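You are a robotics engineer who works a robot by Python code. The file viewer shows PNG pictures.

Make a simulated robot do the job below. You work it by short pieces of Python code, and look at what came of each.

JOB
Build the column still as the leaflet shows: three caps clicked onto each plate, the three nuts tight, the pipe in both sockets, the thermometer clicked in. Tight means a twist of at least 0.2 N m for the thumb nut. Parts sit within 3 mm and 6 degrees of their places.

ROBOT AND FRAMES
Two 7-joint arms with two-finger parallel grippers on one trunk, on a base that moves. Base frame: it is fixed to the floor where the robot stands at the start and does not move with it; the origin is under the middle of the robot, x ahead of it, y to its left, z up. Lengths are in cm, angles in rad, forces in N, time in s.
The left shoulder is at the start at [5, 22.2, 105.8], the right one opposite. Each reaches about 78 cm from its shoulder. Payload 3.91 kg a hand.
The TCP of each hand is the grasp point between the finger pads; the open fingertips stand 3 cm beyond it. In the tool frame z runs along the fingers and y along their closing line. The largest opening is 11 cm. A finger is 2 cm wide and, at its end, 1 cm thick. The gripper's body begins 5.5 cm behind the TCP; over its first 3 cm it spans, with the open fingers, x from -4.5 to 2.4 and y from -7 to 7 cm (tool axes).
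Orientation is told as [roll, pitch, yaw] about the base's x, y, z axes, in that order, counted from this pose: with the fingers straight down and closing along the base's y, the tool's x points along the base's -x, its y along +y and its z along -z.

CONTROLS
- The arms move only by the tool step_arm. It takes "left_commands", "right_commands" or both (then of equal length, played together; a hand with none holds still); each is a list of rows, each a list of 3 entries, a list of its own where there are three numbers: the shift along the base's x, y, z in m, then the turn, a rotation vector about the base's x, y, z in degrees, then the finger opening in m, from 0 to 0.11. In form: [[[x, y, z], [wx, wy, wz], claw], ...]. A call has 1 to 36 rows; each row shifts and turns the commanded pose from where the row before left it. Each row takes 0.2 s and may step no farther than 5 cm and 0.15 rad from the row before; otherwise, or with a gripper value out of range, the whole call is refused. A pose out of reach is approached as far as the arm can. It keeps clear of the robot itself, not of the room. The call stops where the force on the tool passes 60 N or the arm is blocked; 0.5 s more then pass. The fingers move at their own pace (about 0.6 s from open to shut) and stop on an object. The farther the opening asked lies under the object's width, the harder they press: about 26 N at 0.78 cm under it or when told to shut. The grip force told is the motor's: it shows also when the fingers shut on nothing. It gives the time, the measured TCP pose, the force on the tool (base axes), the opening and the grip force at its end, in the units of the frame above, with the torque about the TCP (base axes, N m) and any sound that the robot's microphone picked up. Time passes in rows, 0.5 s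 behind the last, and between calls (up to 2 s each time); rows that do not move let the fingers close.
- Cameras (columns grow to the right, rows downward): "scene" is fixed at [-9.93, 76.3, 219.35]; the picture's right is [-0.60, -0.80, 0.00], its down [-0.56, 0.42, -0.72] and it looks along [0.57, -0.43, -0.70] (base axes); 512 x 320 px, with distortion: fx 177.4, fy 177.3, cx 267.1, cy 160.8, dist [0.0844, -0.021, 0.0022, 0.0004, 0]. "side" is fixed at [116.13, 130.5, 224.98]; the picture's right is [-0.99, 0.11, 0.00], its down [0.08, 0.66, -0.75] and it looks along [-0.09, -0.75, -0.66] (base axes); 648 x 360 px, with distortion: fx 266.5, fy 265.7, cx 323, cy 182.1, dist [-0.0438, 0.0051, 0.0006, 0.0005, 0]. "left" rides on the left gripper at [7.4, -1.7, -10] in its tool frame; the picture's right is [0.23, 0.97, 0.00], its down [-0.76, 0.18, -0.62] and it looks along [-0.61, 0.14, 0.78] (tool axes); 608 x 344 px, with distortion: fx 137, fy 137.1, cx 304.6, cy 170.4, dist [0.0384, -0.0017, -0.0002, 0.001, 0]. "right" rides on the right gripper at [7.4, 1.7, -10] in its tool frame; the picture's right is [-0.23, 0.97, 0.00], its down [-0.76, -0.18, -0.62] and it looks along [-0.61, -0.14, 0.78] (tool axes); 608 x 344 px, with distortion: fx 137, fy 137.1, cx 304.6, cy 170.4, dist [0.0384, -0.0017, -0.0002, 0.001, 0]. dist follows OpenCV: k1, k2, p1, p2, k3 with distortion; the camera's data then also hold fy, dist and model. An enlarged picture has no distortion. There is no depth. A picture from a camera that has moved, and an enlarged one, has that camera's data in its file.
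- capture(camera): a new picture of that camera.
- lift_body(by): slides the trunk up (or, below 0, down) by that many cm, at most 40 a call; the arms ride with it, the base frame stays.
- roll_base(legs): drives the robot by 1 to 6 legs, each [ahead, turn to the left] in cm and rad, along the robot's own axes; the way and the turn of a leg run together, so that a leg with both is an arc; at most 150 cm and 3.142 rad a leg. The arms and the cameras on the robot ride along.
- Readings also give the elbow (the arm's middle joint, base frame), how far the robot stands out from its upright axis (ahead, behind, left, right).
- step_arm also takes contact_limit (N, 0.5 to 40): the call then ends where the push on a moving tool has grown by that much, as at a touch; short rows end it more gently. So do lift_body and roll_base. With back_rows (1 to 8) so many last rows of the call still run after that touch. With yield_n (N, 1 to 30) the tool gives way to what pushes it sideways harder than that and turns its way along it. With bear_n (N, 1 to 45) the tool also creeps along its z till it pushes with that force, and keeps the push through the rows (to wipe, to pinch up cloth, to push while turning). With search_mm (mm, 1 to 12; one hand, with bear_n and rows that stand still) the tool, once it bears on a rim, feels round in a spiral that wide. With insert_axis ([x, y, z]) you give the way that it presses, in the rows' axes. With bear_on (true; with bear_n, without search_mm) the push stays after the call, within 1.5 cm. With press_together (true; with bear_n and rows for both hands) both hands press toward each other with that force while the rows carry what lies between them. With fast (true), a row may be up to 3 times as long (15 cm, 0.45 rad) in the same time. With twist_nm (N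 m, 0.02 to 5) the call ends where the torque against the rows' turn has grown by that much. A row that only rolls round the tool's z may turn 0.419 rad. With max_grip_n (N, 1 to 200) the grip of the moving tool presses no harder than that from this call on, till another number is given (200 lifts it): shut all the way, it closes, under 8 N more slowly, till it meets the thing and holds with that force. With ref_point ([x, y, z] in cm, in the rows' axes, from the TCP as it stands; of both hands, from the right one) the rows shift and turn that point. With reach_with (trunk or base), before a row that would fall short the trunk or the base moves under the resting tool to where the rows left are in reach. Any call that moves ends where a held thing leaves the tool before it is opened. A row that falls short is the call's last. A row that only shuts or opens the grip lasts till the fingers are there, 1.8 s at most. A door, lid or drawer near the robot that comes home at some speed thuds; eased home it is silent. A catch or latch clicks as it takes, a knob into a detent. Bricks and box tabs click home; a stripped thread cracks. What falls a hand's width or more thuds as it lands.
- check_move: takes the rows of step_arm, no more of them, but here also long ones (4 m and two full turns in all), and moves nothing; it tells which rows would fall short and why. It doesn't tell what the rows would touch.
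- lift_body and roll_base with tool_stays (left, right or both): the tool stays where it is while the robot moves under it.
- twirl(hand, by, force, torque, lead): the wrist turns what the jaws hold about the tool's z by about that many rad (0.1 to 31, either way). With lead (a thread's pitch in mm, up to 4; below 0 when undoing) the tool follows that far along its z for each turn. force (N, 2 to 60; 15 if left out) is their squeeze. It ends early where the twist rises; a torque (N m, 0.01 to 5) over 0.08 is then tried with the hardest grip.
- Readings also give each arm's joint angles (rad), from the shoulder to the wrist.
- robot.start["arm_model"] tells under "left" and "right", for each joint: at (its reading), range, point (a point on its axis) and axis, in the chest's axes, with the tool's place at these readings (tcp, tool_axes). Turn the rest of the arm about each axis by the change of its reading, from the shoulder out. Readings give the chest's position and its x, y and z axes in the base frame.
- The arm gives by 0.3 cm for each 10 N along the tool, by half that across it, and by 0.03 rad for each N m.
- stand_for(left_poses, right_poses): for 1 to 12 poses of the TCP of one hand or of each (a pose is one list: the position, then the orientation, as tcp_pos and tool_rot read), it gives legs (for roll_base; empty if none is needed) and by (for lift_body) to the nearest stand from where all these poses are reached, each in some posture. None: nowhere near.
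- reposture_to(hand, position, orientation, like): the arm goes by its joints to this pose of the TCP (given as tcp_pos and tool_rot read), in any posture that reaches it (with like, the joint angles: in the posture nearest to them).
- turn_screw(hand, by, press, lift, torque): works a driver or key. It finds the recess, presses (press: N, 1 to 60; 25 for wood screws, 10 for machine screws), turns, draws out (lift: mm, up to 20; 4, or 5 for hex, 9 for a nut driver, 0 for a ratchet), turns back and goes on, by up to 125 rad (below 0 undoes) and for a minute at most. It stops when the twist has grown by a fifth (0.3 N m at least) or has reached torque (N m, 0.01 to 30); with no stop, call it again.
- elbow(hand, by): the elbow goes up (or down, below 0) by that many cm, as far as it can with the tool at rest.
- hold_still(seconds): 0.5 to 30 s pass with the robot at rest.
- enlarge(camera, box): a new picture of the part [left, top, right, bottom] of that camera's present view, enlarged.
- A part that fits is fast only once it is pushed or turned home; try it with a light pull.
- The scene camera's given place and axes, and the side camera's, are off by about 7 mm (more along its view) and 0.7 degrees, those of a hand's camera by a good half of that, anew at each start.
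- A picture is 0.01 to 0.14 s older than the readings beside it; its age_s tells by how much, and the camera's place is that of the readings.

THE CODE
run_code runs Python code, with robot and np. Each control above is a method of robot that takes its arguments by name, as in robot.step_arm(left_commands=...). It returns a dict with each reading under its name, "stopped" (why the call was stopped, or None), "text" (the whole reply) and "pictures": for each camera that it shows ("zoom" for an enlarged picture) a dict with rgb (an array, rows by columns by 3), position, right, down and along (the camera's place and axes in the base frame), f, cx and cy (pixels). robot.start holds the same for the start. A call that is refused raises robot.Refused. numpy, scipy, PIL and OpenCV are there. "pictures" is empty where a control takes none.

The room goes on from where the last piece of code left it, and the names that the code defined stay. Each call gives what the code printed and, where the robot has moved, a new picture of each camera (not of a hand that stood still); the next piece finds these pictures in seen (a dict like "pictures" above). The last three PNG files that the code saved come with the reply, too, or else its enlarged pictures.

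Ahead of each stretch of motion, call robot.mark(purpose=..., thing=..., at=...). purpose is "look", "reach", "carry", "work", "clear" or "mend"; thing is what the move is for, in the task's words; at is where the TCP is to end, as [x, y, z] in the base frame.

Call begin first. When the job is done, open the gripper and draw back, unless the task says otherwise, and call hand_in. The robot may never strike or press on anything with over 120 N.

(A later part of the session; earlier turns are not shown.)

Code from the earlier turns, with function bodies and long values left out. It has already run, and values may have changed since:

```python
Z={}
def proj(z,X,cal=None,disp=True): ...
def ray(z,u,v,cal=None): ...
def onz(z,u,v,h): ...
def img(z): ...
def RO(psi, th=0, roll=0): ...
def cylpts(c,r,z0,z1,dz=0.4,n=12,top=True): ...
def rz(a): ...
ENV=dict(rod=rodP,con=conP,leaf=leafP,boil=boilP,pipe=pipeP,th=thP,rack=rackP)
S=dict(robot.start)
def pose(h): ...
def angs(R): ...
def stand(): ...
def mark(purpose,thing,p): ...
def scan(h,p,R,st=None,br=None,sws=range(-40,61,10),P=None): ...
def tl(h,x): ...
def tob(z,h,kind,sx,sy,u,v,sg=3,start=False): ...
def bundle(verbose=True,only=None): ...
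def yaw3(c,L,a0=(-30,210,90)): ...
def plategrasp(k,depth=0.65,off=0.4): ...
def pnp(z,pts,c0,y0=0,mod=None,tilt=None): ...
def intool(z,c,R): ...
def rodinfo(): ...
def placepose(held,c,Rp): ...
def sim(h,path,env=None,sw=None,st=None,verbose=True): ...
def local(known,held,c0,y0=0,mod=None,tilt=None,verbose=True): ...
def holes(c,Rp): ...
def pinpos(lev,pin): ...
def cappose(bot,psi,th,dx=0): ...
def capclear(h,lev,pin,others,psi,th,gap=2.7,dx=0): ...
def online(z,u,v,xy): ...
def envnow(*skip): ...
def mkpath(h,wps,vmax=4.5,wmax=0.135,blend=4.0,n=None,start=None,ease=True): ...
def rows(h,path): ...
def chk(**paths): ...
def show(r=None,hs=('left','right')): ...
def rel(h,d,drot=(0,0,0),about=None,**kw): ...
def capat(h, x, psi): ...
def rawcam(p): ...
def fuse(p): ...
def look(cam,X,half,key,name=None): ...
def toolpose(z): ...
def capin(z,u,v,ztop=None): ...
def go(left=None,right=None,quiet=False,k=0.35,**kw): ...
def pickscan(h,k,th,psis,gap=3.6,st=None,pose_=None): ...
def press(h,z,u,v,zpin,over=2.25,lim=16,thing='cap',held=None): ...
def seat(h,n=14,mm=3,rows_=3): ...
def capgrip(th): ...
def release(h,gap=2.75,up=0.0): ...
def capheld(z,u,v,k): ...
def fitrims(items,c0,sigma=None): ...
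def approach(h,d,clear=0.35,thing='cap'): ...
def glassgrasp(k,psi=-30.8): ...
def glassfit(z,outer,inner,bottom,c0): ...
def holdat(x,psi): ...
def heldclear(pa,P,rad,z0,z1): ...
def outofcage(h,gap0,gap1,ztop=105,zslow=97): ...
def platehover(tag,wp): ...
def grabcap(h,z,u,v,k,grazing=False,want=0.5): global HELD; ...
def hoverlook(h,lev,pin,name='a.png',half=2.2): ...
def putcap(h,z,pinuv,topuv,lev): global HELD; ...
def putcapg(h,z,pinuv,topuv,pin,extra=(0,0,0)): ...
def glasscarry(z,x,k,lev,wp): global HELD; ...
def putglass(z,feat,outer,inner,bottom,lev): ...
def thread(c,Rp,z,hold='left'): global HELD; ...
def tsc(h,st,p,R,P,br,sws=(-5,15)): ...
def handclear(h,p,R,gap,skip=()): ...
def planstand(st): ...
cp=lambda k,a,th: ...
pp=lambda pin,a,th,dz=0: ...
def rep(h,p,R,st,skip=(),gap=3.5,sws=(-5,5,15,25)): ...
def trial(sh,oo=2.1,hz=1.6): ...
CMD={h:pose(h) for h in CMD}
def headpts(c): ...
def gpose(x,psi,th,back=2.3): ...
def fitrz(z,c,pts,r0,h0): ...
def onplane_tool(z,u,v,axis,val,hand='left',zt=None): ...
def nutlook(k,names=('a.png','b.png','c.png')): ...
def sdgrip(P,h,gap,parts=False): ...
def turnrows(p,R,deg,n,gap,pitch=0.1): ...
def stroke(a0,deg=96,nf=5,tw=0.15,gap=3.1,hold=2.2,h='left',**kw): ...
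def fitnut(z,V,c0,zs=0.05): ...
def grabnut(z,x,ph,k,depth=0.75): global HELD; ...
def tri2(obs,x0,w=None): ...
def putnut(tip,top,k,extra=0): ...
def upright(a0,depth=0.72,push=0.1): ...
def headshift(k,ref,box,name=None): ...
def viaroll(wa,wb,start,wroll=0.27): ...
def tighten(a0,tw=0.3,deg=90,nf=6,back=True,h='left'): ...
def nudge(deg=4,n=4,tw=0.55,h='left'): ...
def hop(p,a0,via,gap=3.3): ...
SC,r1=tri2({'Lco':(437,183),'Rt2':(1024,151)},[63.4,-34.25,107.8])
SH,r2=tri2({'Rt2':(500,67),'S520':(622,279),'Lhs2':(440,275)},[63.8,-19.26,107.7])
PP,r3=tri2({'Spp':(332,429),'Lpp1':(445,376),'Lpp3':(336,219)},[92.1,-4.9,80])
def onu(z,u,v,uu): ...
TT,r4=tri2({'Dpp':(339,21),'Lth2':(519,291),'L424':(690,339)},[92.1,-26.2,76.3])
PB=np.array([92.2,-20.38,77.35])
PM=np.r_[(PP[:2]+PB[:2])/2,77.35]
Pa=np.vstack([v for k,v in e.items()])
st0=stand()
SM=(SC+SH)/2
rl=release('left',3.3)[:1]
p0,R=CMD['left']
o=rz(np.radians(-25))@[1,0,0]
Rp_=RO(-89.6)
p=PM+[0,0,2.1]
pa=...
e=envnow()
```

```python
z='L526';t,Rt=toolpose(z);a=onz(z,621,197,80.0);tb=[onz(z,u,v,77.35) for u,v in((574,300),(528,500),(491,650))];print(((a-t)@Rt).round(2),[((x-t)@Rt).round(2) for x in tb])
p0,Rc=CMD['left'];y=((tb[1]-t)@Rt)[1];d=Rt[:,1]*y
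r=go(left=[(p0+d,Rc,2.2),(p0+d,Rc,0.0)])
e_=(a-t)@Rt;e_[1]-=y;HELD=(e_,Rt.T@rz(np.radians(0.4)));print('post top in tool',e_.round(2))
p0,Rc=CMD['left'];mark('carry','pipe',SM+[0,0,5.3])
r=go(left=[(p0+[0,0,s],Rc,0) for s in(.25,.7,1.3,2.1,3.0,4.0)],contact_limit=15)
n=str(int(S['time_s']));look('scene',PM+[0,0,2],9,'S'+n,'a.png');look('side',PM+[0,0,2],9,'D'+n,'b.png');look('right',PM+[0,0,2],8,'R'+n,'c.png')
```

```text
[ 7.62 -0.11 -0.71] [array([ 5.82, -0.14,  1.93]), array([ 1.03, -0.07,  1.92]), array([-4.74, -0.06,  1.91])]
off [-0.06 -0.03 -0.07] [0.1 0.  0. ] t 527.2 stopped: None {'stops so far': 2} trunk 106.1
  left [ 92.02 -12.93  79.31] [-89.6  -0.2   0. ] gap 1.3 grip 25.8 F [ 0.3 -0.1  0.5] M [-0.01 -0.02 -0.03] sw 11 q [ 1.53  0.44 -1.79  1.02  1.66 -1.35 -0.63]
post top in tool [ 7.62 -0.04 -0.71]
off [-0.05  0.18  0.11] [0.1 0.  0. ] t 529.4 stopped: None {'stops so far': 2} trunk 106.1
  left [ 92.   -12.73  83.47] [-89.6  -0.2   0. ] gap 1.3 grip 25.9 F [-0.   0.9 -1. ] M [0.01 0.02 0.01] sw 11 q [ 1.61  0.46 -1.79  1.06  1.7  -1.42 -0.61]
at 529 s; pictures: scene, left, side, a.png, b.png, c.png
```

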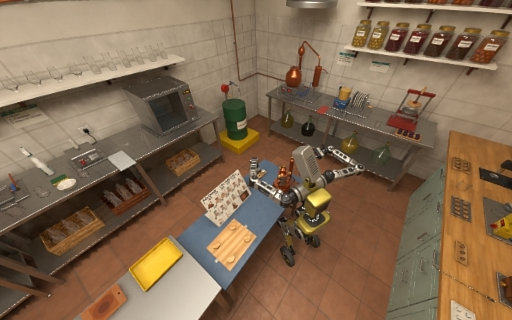

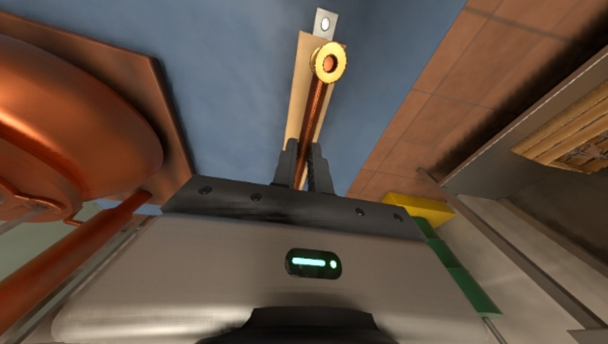

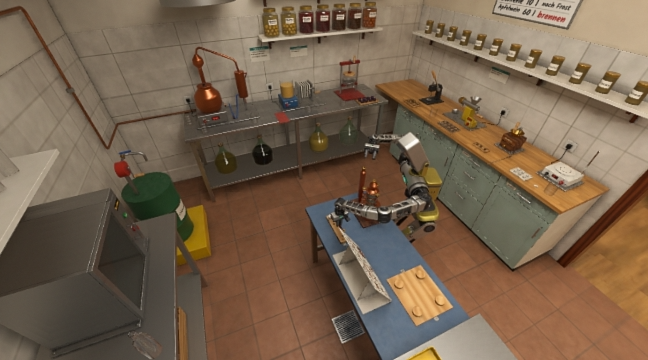

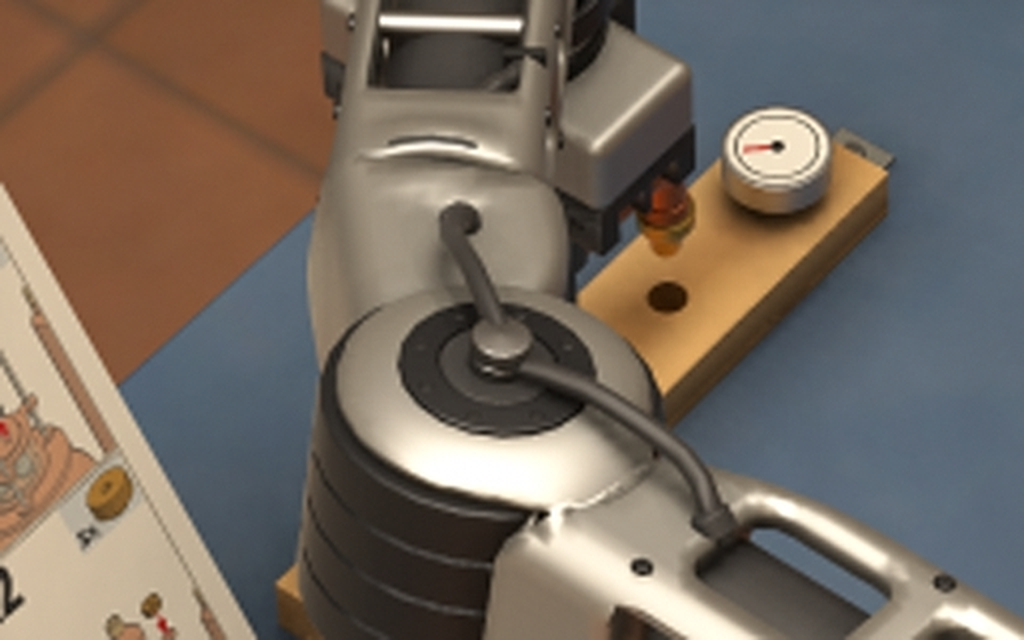

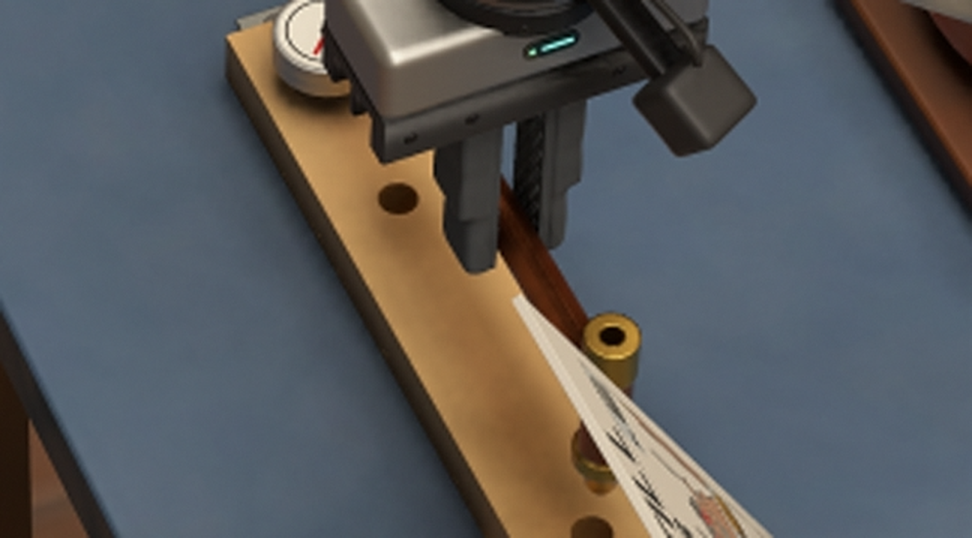

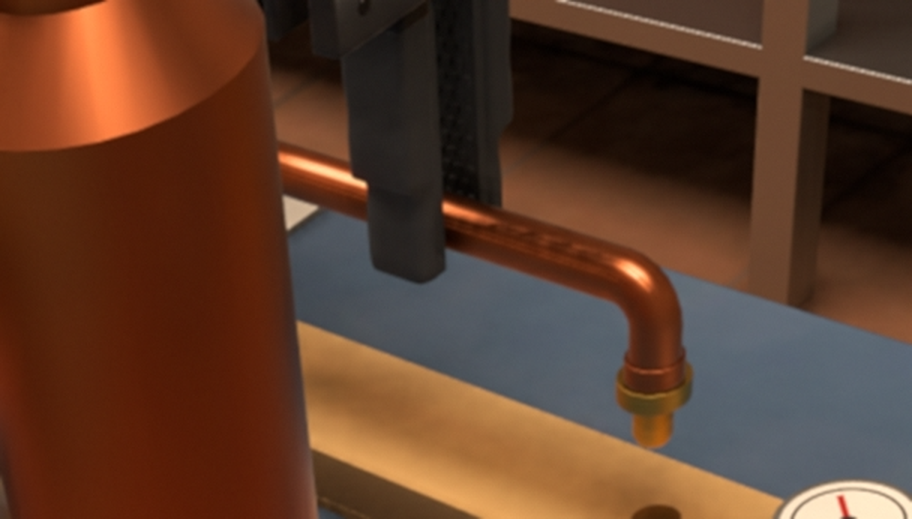

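```python
print('tip z',online('R529',652,440,PB).round(2),'collar bottom',online('R529',654,400,PB).round(2),'tcp',toolpose('L526')[0][2],pose('left')[0])
MODP=dict(top=np.zeros(3),t1=np.array([0,0,-7.35]),t2=np.array([0,-15,-7.35]))
yP=np.degrees(np.arctan2(*(SH-SC)[[1,0]]))-90;Rq=rz(np.radians(yP));ctop=np.r_[SM[:2],107.7+1.2]-Rq@(MODP['t1']+MODP['t2'])/2
HELD=(np.array([7.62,-0.0,-0.71]),RO(-90).T@np.eye(3));HELD=(HELD[0],toolpose('L526')[1].T@rz(np.radians(0.4)))
p,R=placepose(HELD,ctop,Rq);p0,_=CMD['left'];print(yP,p,angs(R))
pa=mkpath('left',[(p0+[-1.5,-1,10],None),(np.array([77,-23,117.]),R),(p+[0,0,2.5],R),(p,R,None,1.2)],blend=5)
ENV.pop('pipe',None);e=envnow();b=sim('left',pa,e);P=np.vstack([ENV['headon'],ENV['con']])
print([round(float(min(np.linalg.norm(P-(q+Q@(HELD[0]+HELD[1]@MODP[k])),axis=1).min() for k in('t1','t2'))),1) for q,Q,g in pa])
def pipelook():
    n=str(int(S['time_s']));t,Rt=pose('left')
    look('right',SH+[0,0,1],2.6,'Ra'+n,'a.png');look('right',SC+[0,0,1],2.6,'Rb'+n,'b.png');look('left',[t+Rt@HELD[0],SH],2,'L'+n);look('scene',SM+[0,0,2],8,'S'+n,'c.png');look('side',SM+[0,0,2],8,'D'+n)
    t,Rt=toolpose('L'+n);X={k:t+Rt@(HELD[0]+HELD[1]@v) for k,v in MODP.items()};print({k:v.round(2).tolist() for k,v in X.items()})
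    for z in('Ra','Rb','S','D','L'): print(z+n,{k:proj(z+n,v).round().tolist() for k,v in {**X,'SH':SH,'SC':SC}.items()})
if chk(left=pa):
    r=go(left=pa);pipelook()
```

```text
tip z [ 92.04 -20.17  76.56] collar bottom [ 92.05 -20.19  77.83] tcp 79.27036069455917 [ 92.    -12.731  83.47 ]
-1.0706011697062223 [ 63.644 -26.881 115.522] [-91.13   -0.138  -0.029]
left rows 16 unreachable 0; joint margin 0.10 [ 2.22  0.07 -1.42  1.27  2.17 -1.91  0.13] sw 16; arm clear 12.3 leaf ; hand clear 7.0 con
[29.4, 28.5, 25.5, 22.5, 19.6, 17.3, 15.8, 14.7, 13.3, 11.3, 7.7, 4.2, 3.4, 2.2, 1.4, 1.0]
every row is in reach
off [-0.14  0.07  0.15] [-0.2  0.1  0.2] t 533.1 stopped: None {'stops so far': 2} trunk 105.8
  left [ 63.51 -26.82 115.67] [-91.    0.1  -0.1] gap 1.3 grip 26.4 F [ 0.4 -0.2 -1.2] M [-0.   -0.01 -0.01] sw 27 q [ 2.34  0.08 -1.59  1.28  2.3  -1.81  0.06]
{'top': [63.79, -19.25, 116.37], 't1': [63.78, -19.27, 109.02], 't2': [63.53, -34.27, 109.08]}
Ra533 {'top': [106.0, -682.0], 't1': [432.0, 206.0], 't2': [1228.0, 283.0], 'SH': [478.0, 334.0], 'SC': [1259.0, 459.0]}
Rb533 {'top': [-370.0, -498.0], 't1': [-131.0, 152.0], 't2': [451.0, 208.0], 'SH': [-98.0, 246.0], 'SC': [474.0, 337.0]}
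S533 {'top': [373.0, 313.0], 't1': [352.0, 510.0], 't2': [649.0, 212.0], 'SH': [346.0, 546.0], 'SC': [646.0, 246.0]}
D533 {'top': [643.0, 244.0], 't1': [612.0, 429.0], 't2': [385.0, 153.0], 'SH': [607.0, 464.0], 'SC': [380.0, 184.0]}
L533 {'top': [432.0, 290.0], 't1': [371.0, 284.0], 't2': [232.0, 891.0], 'SH': [367.0, 279.0], 'SC': [234.0, 865.0]}
at 533 s; pictures: scene, left, side, a.png, b.png, c.png
```

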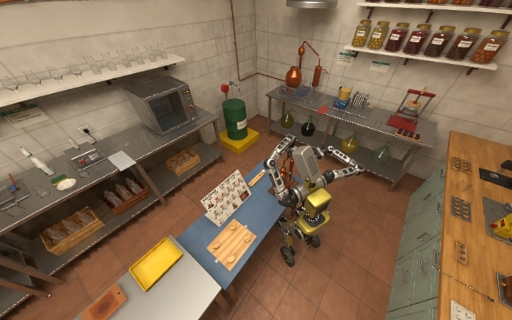

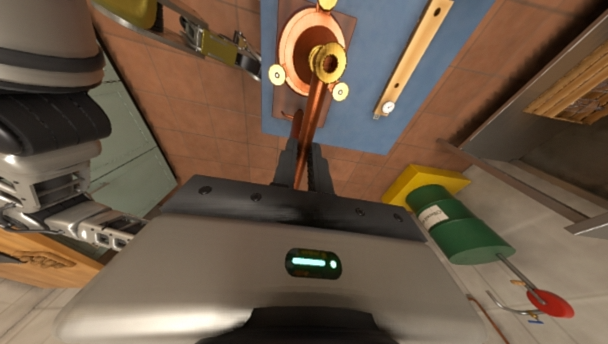

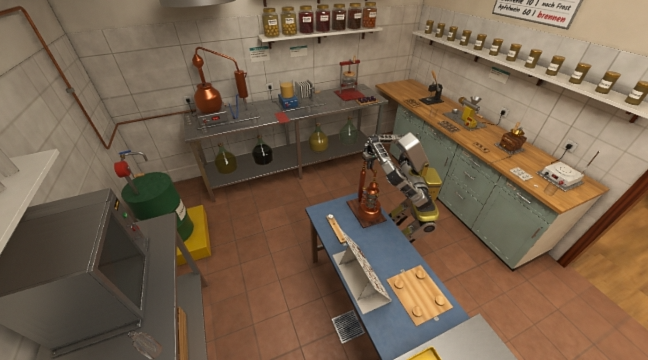

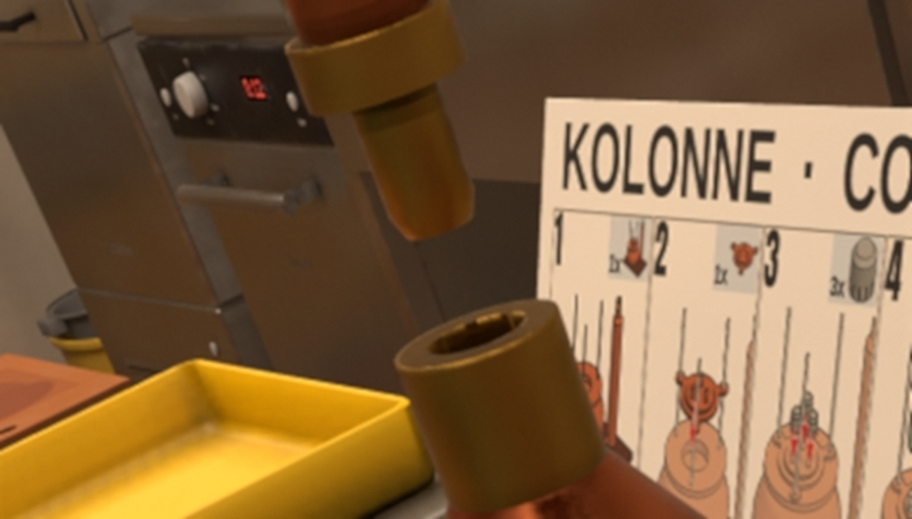

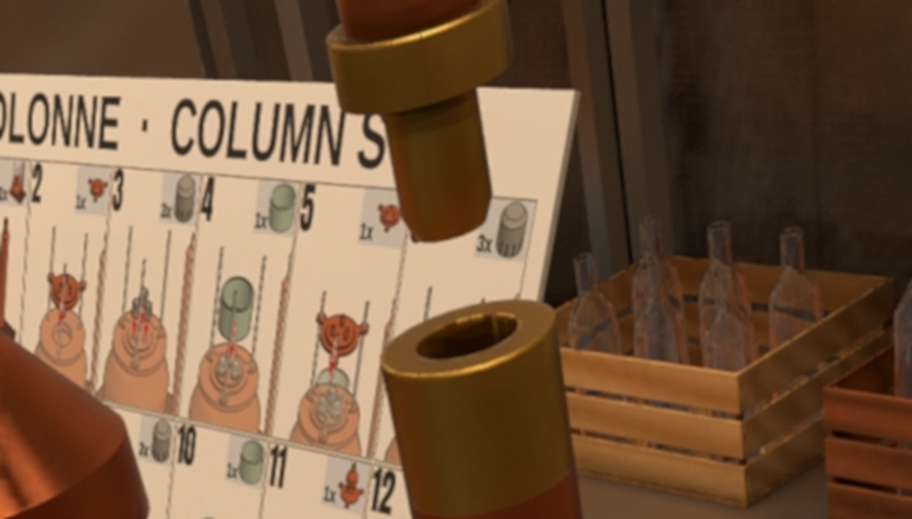

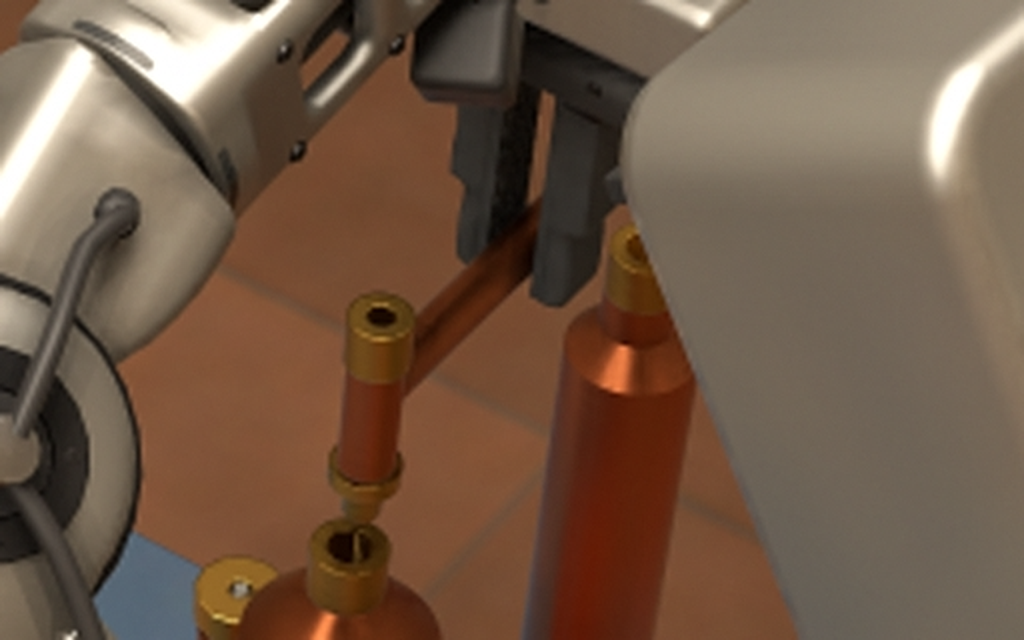

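```python
img('D533').save('a.png');look('left',SH+[0,0,4],1.5,'L533b','b.png');look('left',np.array([63.5,-30,110.]),2.5,'L533c','c.png')
t,Rt=toolpose('L533b');X={k:t+Rt@(HELD[0]+HELD[1]@v) for k,v in MODP.items()}
for z in('L533b','L533c'): print(z,{k:proj(z,v).round().tolist() for k,v in {**X,'SH':SH,'SC':SC}.items()})
```

```text
L533b {'top': [493.0, 265.0], 't1': [368.0, 252.0], 't2': [81.0, 1502.0], 'SH': [360.0, 242.0], 'SC': [85.0, 1448.0]}
L533c {'top': [989.0, -1347.0], 't1': [799.0, -1366.0], 't2': [363.0, 534.0], 'SH': [786.0, -1382.0], 'SC': [368.0, 451.0]}
at 533 s; pictures: a.png, b.png, c.png
```

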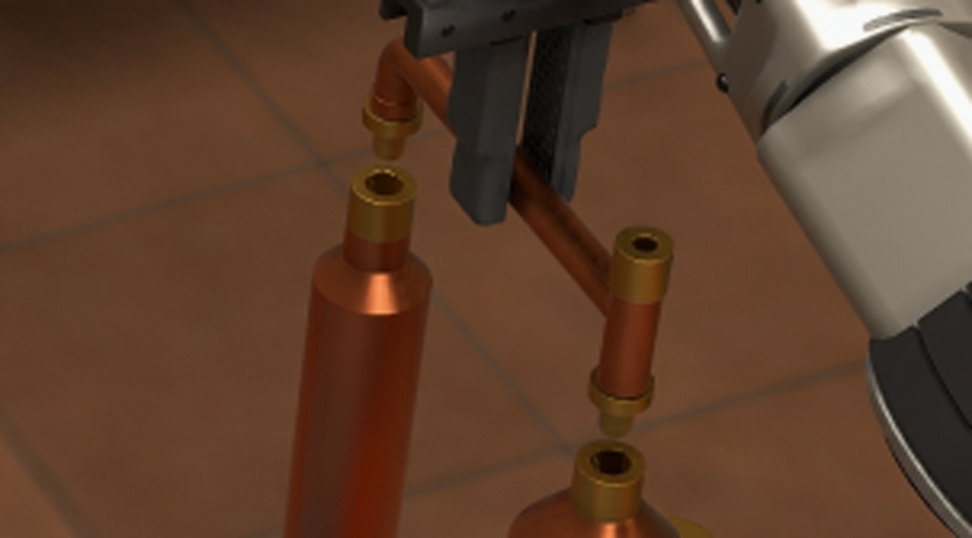

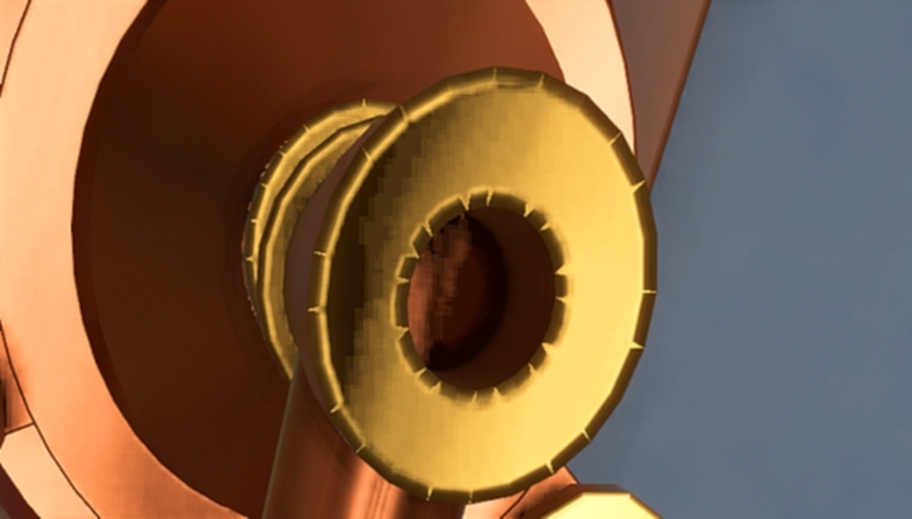

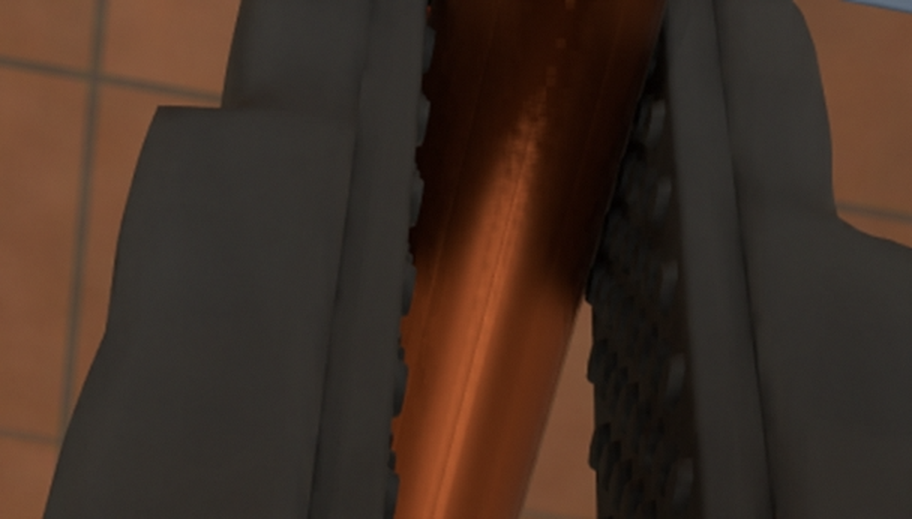

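```python
t1,a=tri2({'Ra533':(437,226),'D533':(615,431),'S533':(359,517)},SH+[0,0,1]);s1,b=tri2({'Ra533':(478,334),'D533':(610,461),'S533':(349,547)},SH)
t2,c=tri2({'Rb533':(447,229),'D533':(388,154)},SC+[0,0,1]);s2,d=tri2({'Rb533':(468,336),'D533':(384,182)},SC)
print(t1.round(2),s1.round(2),(s1-t1).round(2),round(a,1),round(b,1));print(t2.round(2),s2.round(2),(s2-t2).round(2),round(c,1),round(d,1))
print('left cam: post top',onz('L533b',483,295,116.37).round(2),'model',X['top'].round(2))
print('lateral by right cam',(online('Ra533',478,334,SH)-online('Ra533',437,226,SH)).round(2),(online('Rb533',468,336,SC)-online('Rb533',447,229,SC)).round(2))
print('lateral by side',(online('D533',610,461,SH)-online('D533',615,431,SH)).round(2),(online('D533',384,182,SC)-online('D533',388,154,SC)).round(2),'scene',(online('S533',349,547,SH)-online('S533',359,517,SH)).round(2))
```

```text
[ 63.69 -19.39 108.84] [ 63.76 -19.27 107.68] [ 0.08  0.12 -1.17] 1.8 1.3
[ 63.36 -34.35 108.93] [ 63.41 -34.34 107.8 ] [ 0.05  0.01 -1.13] 0.2 0.4
left cam: post top [ 63.78 -19.37 116.37] model [ 63.79 -19.25 116.37]
lateral by right cam [ 0.01 -0.01 -1.14] [ 0.02 -0.02 -1.13]
lateral by side [ 0.   -0.   -1.23] [ 0.01 -0.01 -1.17] scene [ 0.16  0.09 -1.2 ]
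at 533 s; pictures: none, as the robot has not moved
```

```python
p0,R=CMD['left'];h=np.array([.06,.10,0]);z0=pose('left')[0][2]
pa=[(p0+h*.7-[0,0,.35],R,0),(p0+h-[0,0,.75],R,0)]+[(p0+h-[0,0,s],R,0) for s in(1.0,1.2,1.4,1.65,1.9,2.15,2.35,2.5,2.65,2.8,2.95)]
mark('work','pipe',p0+h-[0,0,2.5]);r=go(left=pa,contact_limit=7);print('down by',(z0-pose('left')[0][2]).round(2));pipelook()
```

```text
off [-0.06 -0.14  0.48] [-0.1  0.   0.1] t 536.3 stopped: stopped in row 13 (left hand): the force on the tool changed by as much as was asked; the commanded pose now lies on the row's line, as far along as the tool got {'stops so far': 2, 'stopped in row 13 (left hand)': "the force on the tool changed by as much as was asked; the commanded pose now lies on the row's line, as far along as the tool got"} trunk 105.9
  left [ 63.6 -26.9 113.1] [-91.    0.1  -0.1] gap 1.3 grip 25.6 F [ 0.5 -0.5  0.6] M [-0.03 -0.01  0.  ] sw 28 q [ 2.31  0.11 -1.62  1.37  2.29 -1.74  0.09]
down by 2.57
{'top': [63.77, -19.18, 113.73], 't1': [63.75, -19.21, 106.38], 't2': [63.5, -34.21, 106.44]}
Ra536 {'top': [226.0, -319.0], 't1': [509.0, 451.0], 't2': [1268.0, 615.0], 'SH': [469.0, 335.0], 'SC': [1250.0, 460.0]}
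Rb536 {'top': [-282.0, -232.0], 't1': [-75.0, 331.0], 't2': [481.0, 451.0], 'SH': [-104.0, 246.0], 'SC': [468.0, 338.0]}
S536 {'top': [364.0, 387.0], 't1': [344.0, 579.0], 't2': [639.0, 281.0], 'SH': [346.0, 546.0], 'SC': [646.0, 246.0]}
D536 {'top': [633.0, 313.0], 't1': [603.0, 494.0], 't2': [378.0, 217.0], 'SH': [607.0, 464.0], 'SC': [380.0, 184.0]}
L536 {'top': [432.0, 290.0], 't1': [371.0, 284.0], 't2': [232.0, 891.0], 'SH': [380.0, 286.0], 'SC': [229.0, 923.0]}
at 536 s; pictures: scene, left, side, a.png, b.png, c.png
```

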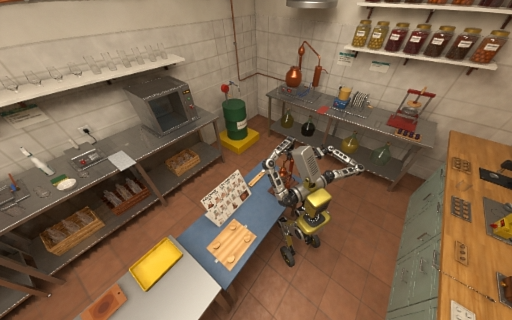

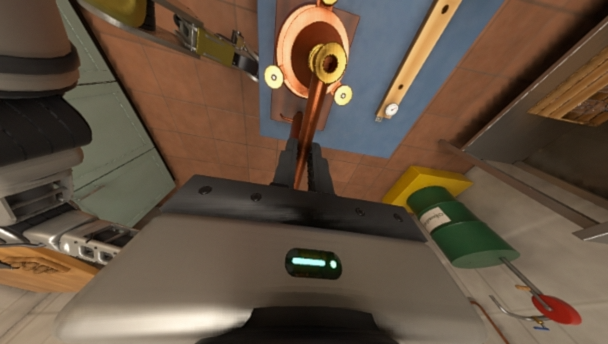

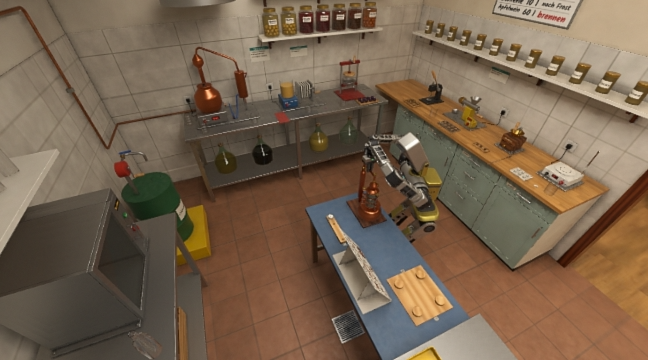

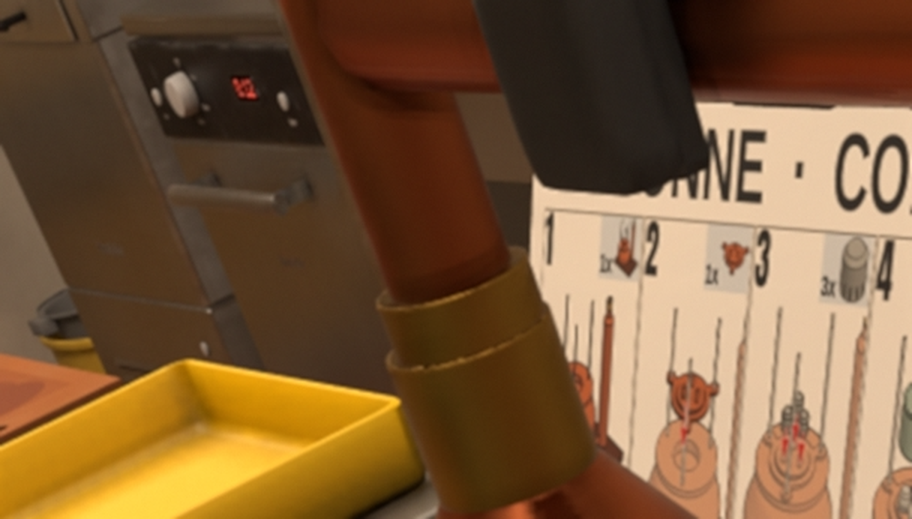

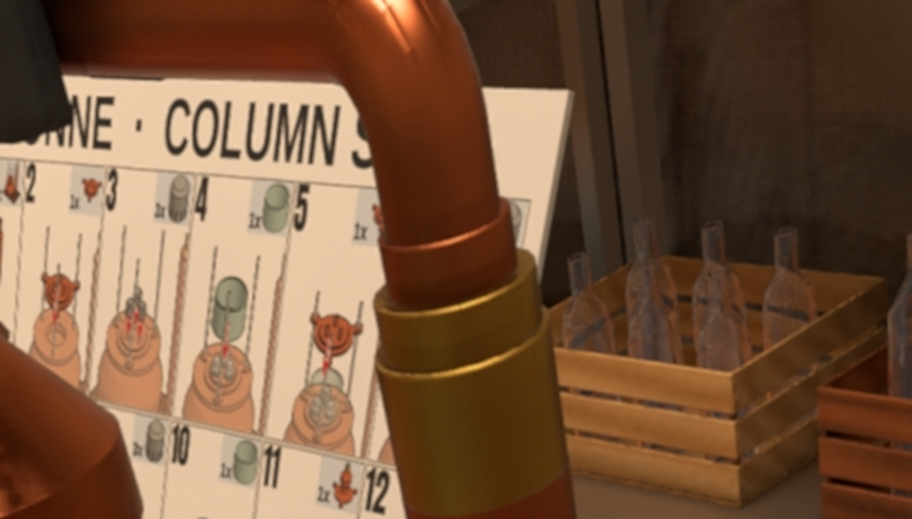

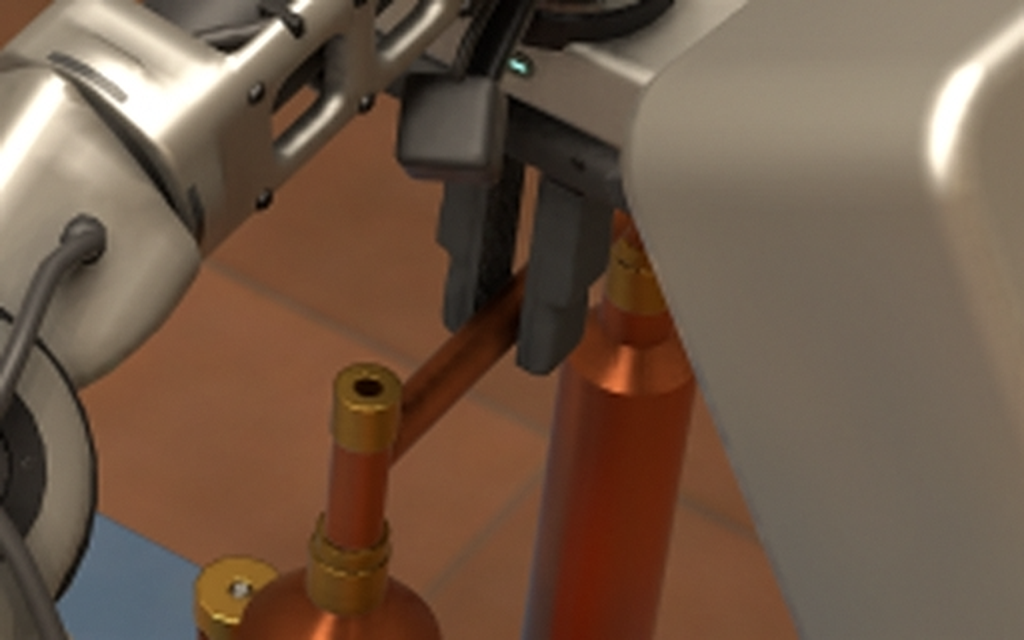

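```python
p0,R=CMD['left'];z1=pose('left')[0][2]
r=go(left=[(p0,R,0)]*5,bear_n=15);print('sank',(z1-pose('left')[0][2]).round(2),r.get('heard'))
n=str(int(S['time_s']));look('left',SH+[0,0,6],1.4,'Lts','a.png');look('right',SH+[0,0,6],2.5,'Rts','b.png');look('side',SH+[0,0,6],3,'Dts','c.png');look('scene',SH+[0,0,6],3,'Sts')
for z in('Lts','Rts','Dts','Sts'): print(z,proj(z,np.array([63.77,-19.25,113.75])).round())
```

```text
off [-0.02  0.01 -0.01] [-0.3 -0.1 -0.1] t 537.4 stopped: None {'left_mean force': [1.3, -0.45, 11.07], 'right_mean force': [-0.04, -0.11, 0.06], 'stops so far': 2} trunk 105.9
  left [ 63.58 -26.9  113.09] [-91.    0.3   0. ] gap 1.3 grip 25.9 F [ 2.3 -0.2 13. ] M [ 0.08 -0.05 -0.03] sw 28 q [ 2.31  0.11 -1.62  1.37  2.29 -1.74  0.09]
sank 0.01 None
Lts [397. 296.]
Rts [446. 242.]
Dts [479. 257.]
Sts [506. 316.]
at 537 s; pictures: scene, side, a.png, b.png, c.png
```

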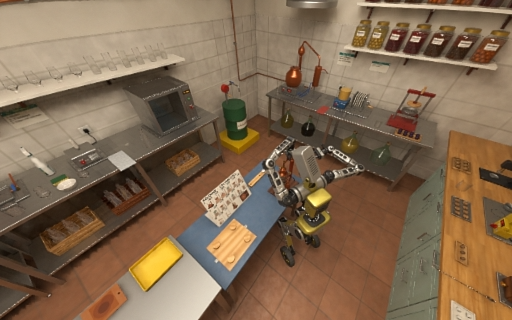

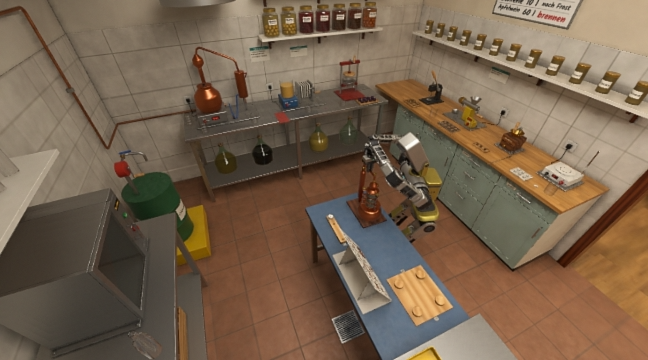

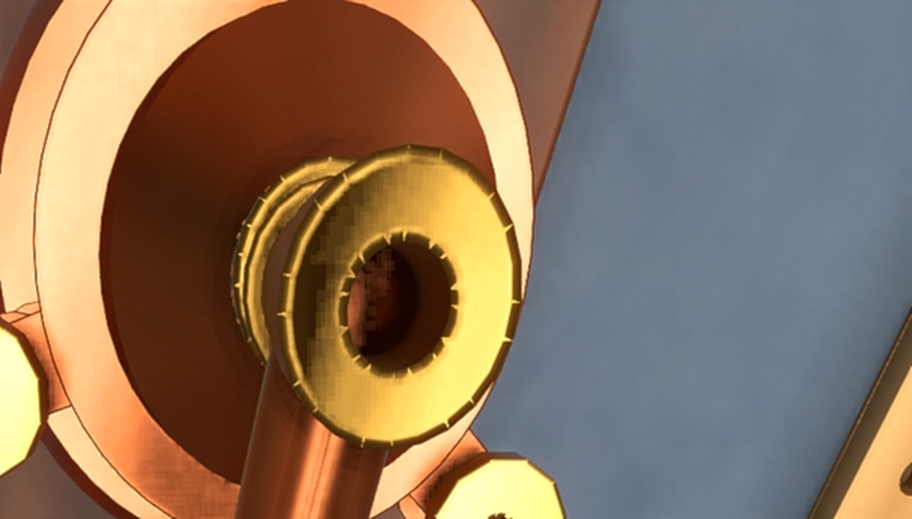

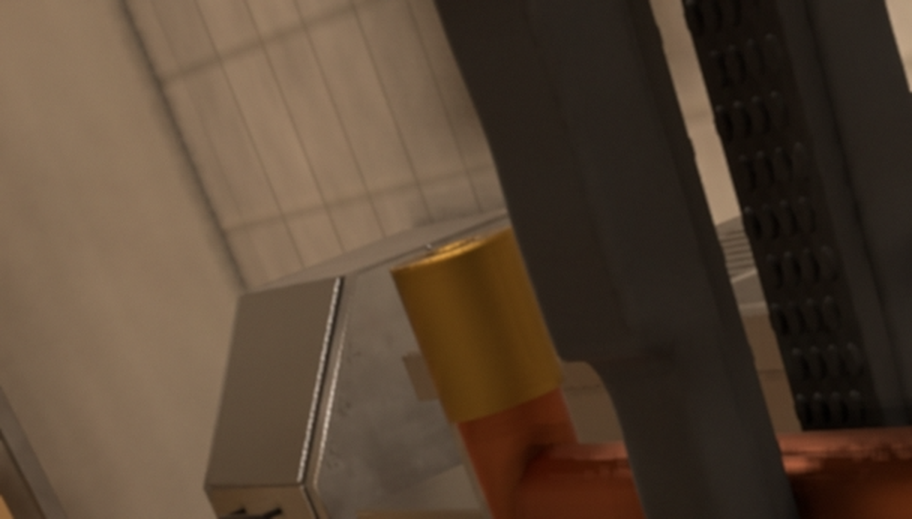

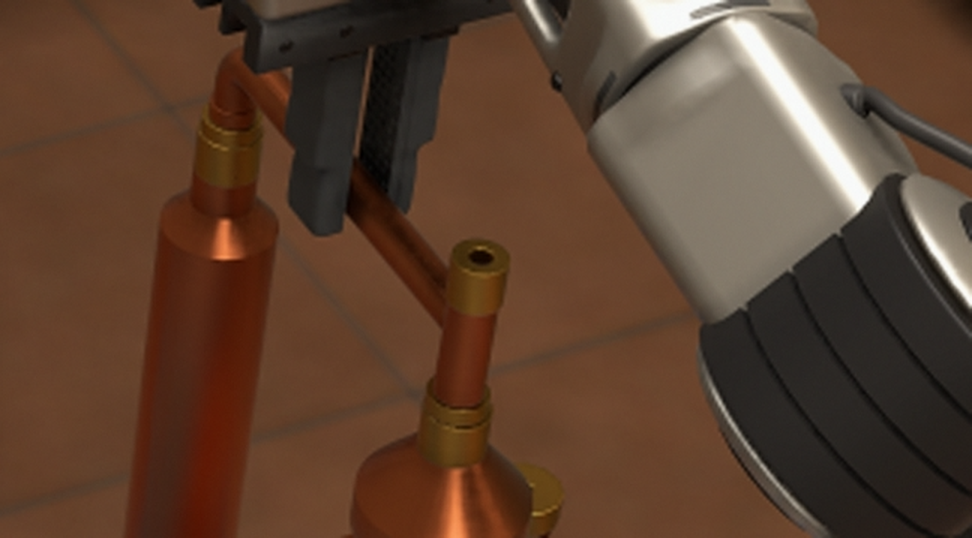

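```python
TS,r_=tri2({'Lts':(400,304),'Dts':(481,257),'Rts':(456,250)},[63.77,-19.25,113.75]);print(TS.round(2),r_)
ENV['pipeon']=np.vstack([cylpts(TS,1.0,107.7,113.75,.4,12),cylpts(SC,1.0,107.7,111.7,.4,12)]+[cylpts(SH+(SC-SH)*s,.7,110.4,111.75,.45,8) for s in np.linspace(0,1,20)])
look('left',np.array([86.5,7.5,76.5]),5,'Lfa','a.png');look('left',TT,2.5,'Lth3','b.png');look('side',TT,3,'Dth','c.png')
rl=release('left',3.0)[:1];p0,R=CMD['left'];p,Rt_=gpose(TT-[0,0,1.0],-35,15,3.0);p=p+[0,0,.3]
pa=mkpath('left',[(p0+[0,0,3],R,3.0,1.8),(p0+[1,0,5.5],R,3.5,3),(np.array([76,-25,115.]),RO(-70,6),4.5),(p+[-2.5,1.5,15],Rt_,5.4),(p+[-.2,.1,4],Rt_,5.4,3),(p,Rt_,5.4,1.6)],blend=3,start=rl[-1])
e=envnow();b=sim('left',pa,e);print(len(pa),{k:round(float(min(sdgrip((P-q)@Q,'left',g).min() for q,Q,g in pa[1:])),1) for k,P in e.items()});print([(round(x[2][0]),round(float(x[3][0]),1)) for x in b])
ok=chk(left=rl+pa)
```

```text
[ 63.83 -19.29 113.65] 2.2687866586918517
Traceback (most recent call last):
  File "code185", line 3, in <module>
    look('left',np.array([86.5,7.5,76.5]),5,'Lfa','a.png');look('left',TT,2.5,'Lth3','b.png');look('side',TT,3,'Dth','c.png')
    ~~~~^^^^^^^^^^^^^^^^^^^^^^^^^^^^^^^^^^^^^^^^^^^^^^^^^^
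  File "code43", line 29, in look
    p=zoom(cam,[lo[0],lo[1],np.ceil(hi[0]),np.ceil(hi[1])],key,name,2 if cam=='scene' else 1.5)
  File "code5", line 9, in zoom
    r=robot.enlarge(camera=cam,box=[int(b) for b in box]); p=dict(r['pictures']['zoom']); p['cam']=cam; p['up']=up
Refused: -78 is not a number from 0 to 344
at 537 s; pictures: none, as the robot has not moved
```

```python
look('scene',np.array([86.5,7.5,76.5]),4,'Sfa','a.png');look('left',TT,2.5,'Lth3','b.png');look('side',TT,3,'Dth','c.png')
rl=release('left',3.0)[:1];p0,R=CMD['left'];p,Rt_=gpose(TT-[0,0,1.0],-35,15,3.0);p=p+[0,0,.3]
pa=mkpath('left',[(p0+[0,0,3],R,3.0,1.8),(p0+[1,0,5.5],R,3.5,3),(np.array([76,-25,115.]),RO(-70,6),4.5),(p+[-2.5,1.5,15],Rt_,5.4),(p+[-.2,.1,4],Rt_,5.4,3),(p,Rt_,5.4,1.6)],blend=3,start=rl[-1])
e=envnow();b=sim('left',pa,e);print(len(pa),{k:round(float(min(sdgrip((P-q)@Q,'left',g).min() for q,Q,g in pa[1:])),1) for k,P in e.items()});print([(round(x[2][0]),round(float(x[3][0]),1)) for x in b])
ok=chk(left=rl+pa)
print([k for k in Z if k[0] in 'SD' and not k[1:2].isdigit()])
```

```text
left rows 20 unreachable 0; joint margin 0.15 [ 2.36  0.07 -1.63  1.15  2.3  -1.85 -0.  ] sw 28; arm clear 9.1 nutB ; hand clear 0.7 pipeon
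20 {'rod': 8.6, 'con': 6.6, 'leaf': 21.2, 'boil': 9.2, 'th': 0.7, 'rack': 1.4, 'board': 71.9, 'col': 10.8, 'headon': 6.9, 'nutC': 11.9, 'nutA': 7.7, 'nutB': 13.4, 'pipeon': 0.7}
[(12, 0.7), (13, 0.7), (14, 2.0), (14, 3.0), (14, 3.2), (14, 6.3), (14, 8.8), (13, 8.2), (12, 7.9), (11, 9.1), (11, 8.8), (12, 7.7), (12, 7.8), (12, 8.5), (11, 7.0), (10, 4.4), (10, 2.5), (9, 1.0), (9, 0.7), (9, 0.7)]
every row is in reach
['Dov', 'Sov', 'Sn1', 'Dlf', 'Dlf2', 'Spp', 'Dpp', 'Dts', 'Sts', 'Sfa', 'Dth']
at 537 s; pictures: scene, side, a.png, b.png, c.png
```

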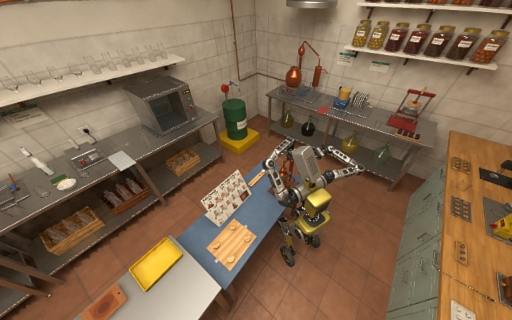

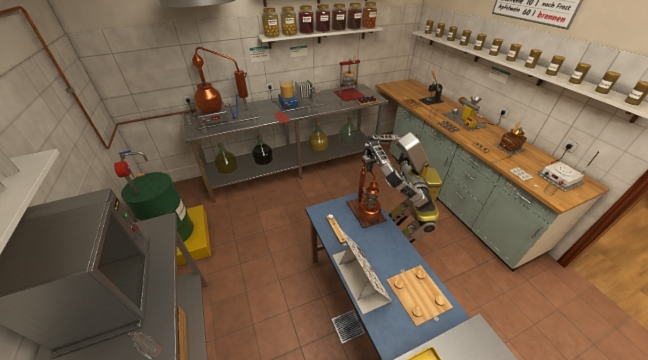

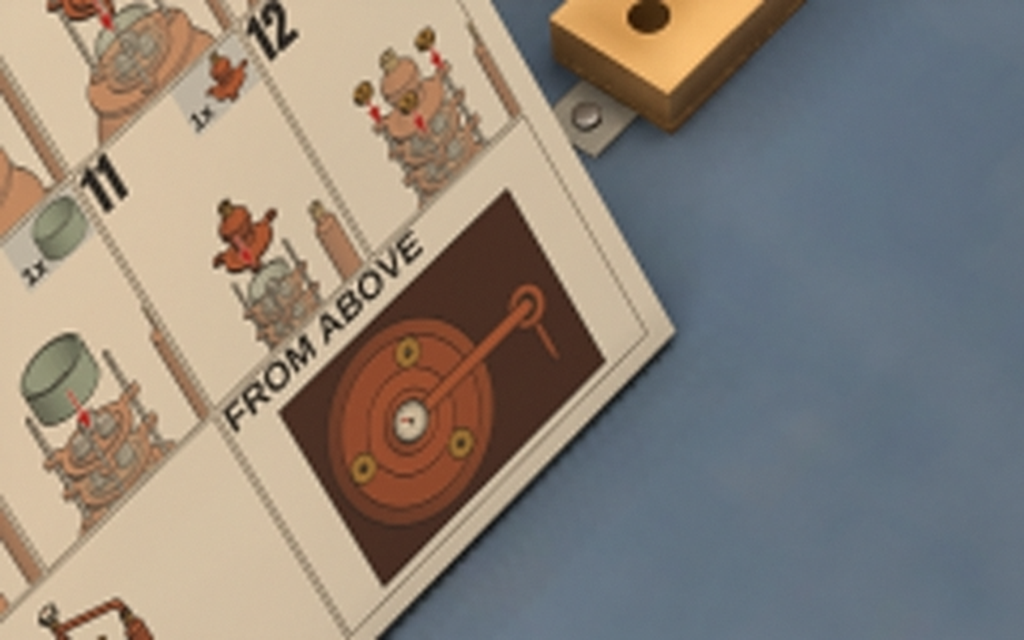

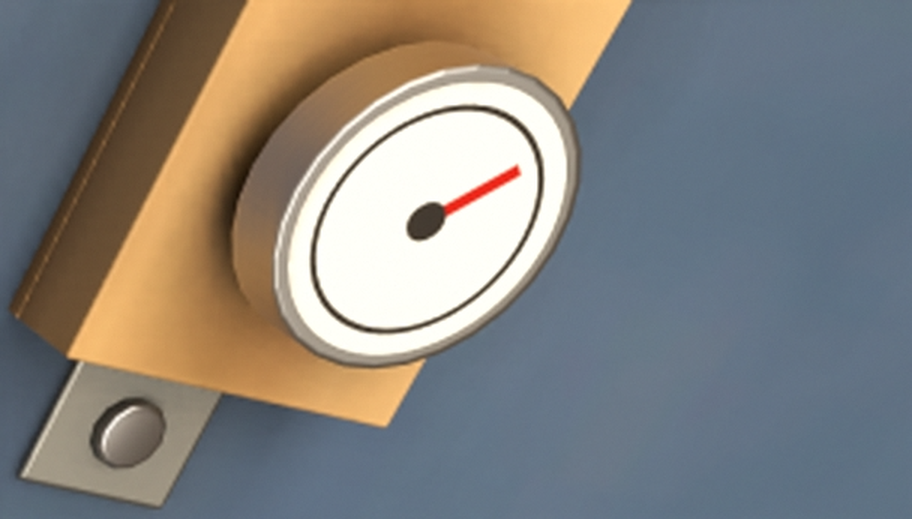

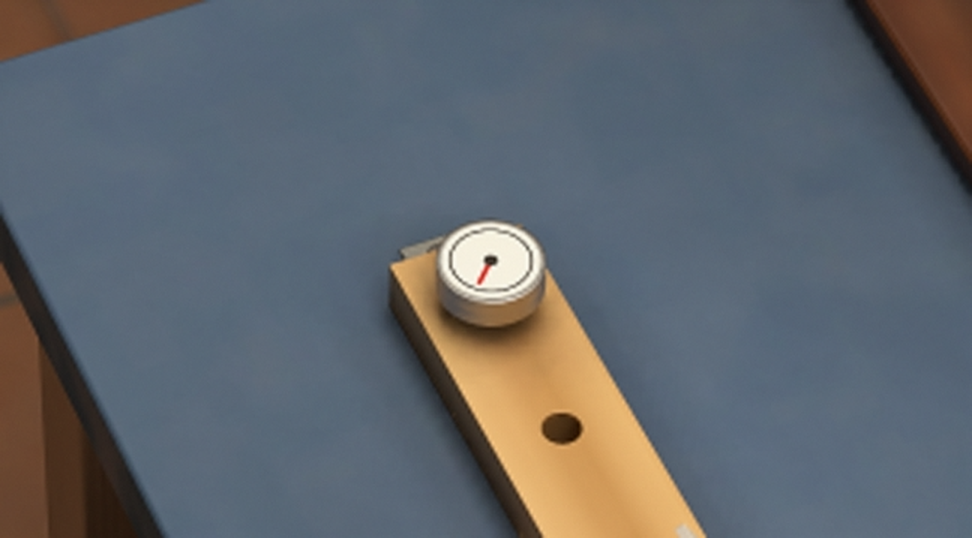

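```python
d=onz('Lth3',520,170,76.33)-onz('Lth3',426,221,76.33);print('needle in rack',np.degrees(np.arctan2(d[1],d[0])).round(1))
up_=np.array([99.4-84.1,0,98.4-72.6]);up_/=np.linalg.norm(up_);nrm=np.cross(up_,[0,1,0])
def onleaf(z,u,v): o,dd=ray(z,u,v);x=o+dd*((np.array([84.1,0,72.6])-o)@nrm)/(dd@nrm);return np.array([x@up_,x[1]])
dl=onleaf('Sfa',400,418.5)-onleaf('Sfa',411,421.5);dp=onleaf('Sfa',411,421.5)-onleaf('Sfa',526,306);print('leaflet needle',np.degrees(np.arctan2(dl[1],dl[0])).round(1),'pipe',np.degrees(np.arctan2(dp[1],dp[0])).round(1))
print('hub',onz('Lth3',426,221,76.36).round(2),TT.round(2))
mark('clear','pipe',p0+[0,0,5]);go(left=rl,quiet=True,k=0)
mark('reach','thermometer',p);r=go(left=pa);n=str(int(S['time_s']))
look('left',TT-[0,0,.6],3,'L'+n,'a.png');print(n,proj('L'+n,TT));look('right',SM+[0,0,1],9,'R'+n,'b.png')
```

```text
needle in rack 44.6
leaflet needle 36.5 pipe 90.6
hub [ 92.26 -26.5   76.36] [ 92.29 -26.42  76.36]
off [ 0.17  0.06 -0.33] [ 0.3  0.6 -0.3] t 543.1 stopped: None {'stops so far': 2} trunk 105.9
  left [ 91.82 -25.91  78.22] [-35.3  14.4  -0.1] gap 5.34 grip 0.1 F [ 0.6 -0.3 -0.5] M [ 0.02 -0.02 -0.01] sw 26 q [ 1.6   0.13 -2.06  0.87  1.8  -1.    0.48]
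543 [413.054 275.4  ]
at 543 s; pictures: scene, left, side, a.png, b.png
```

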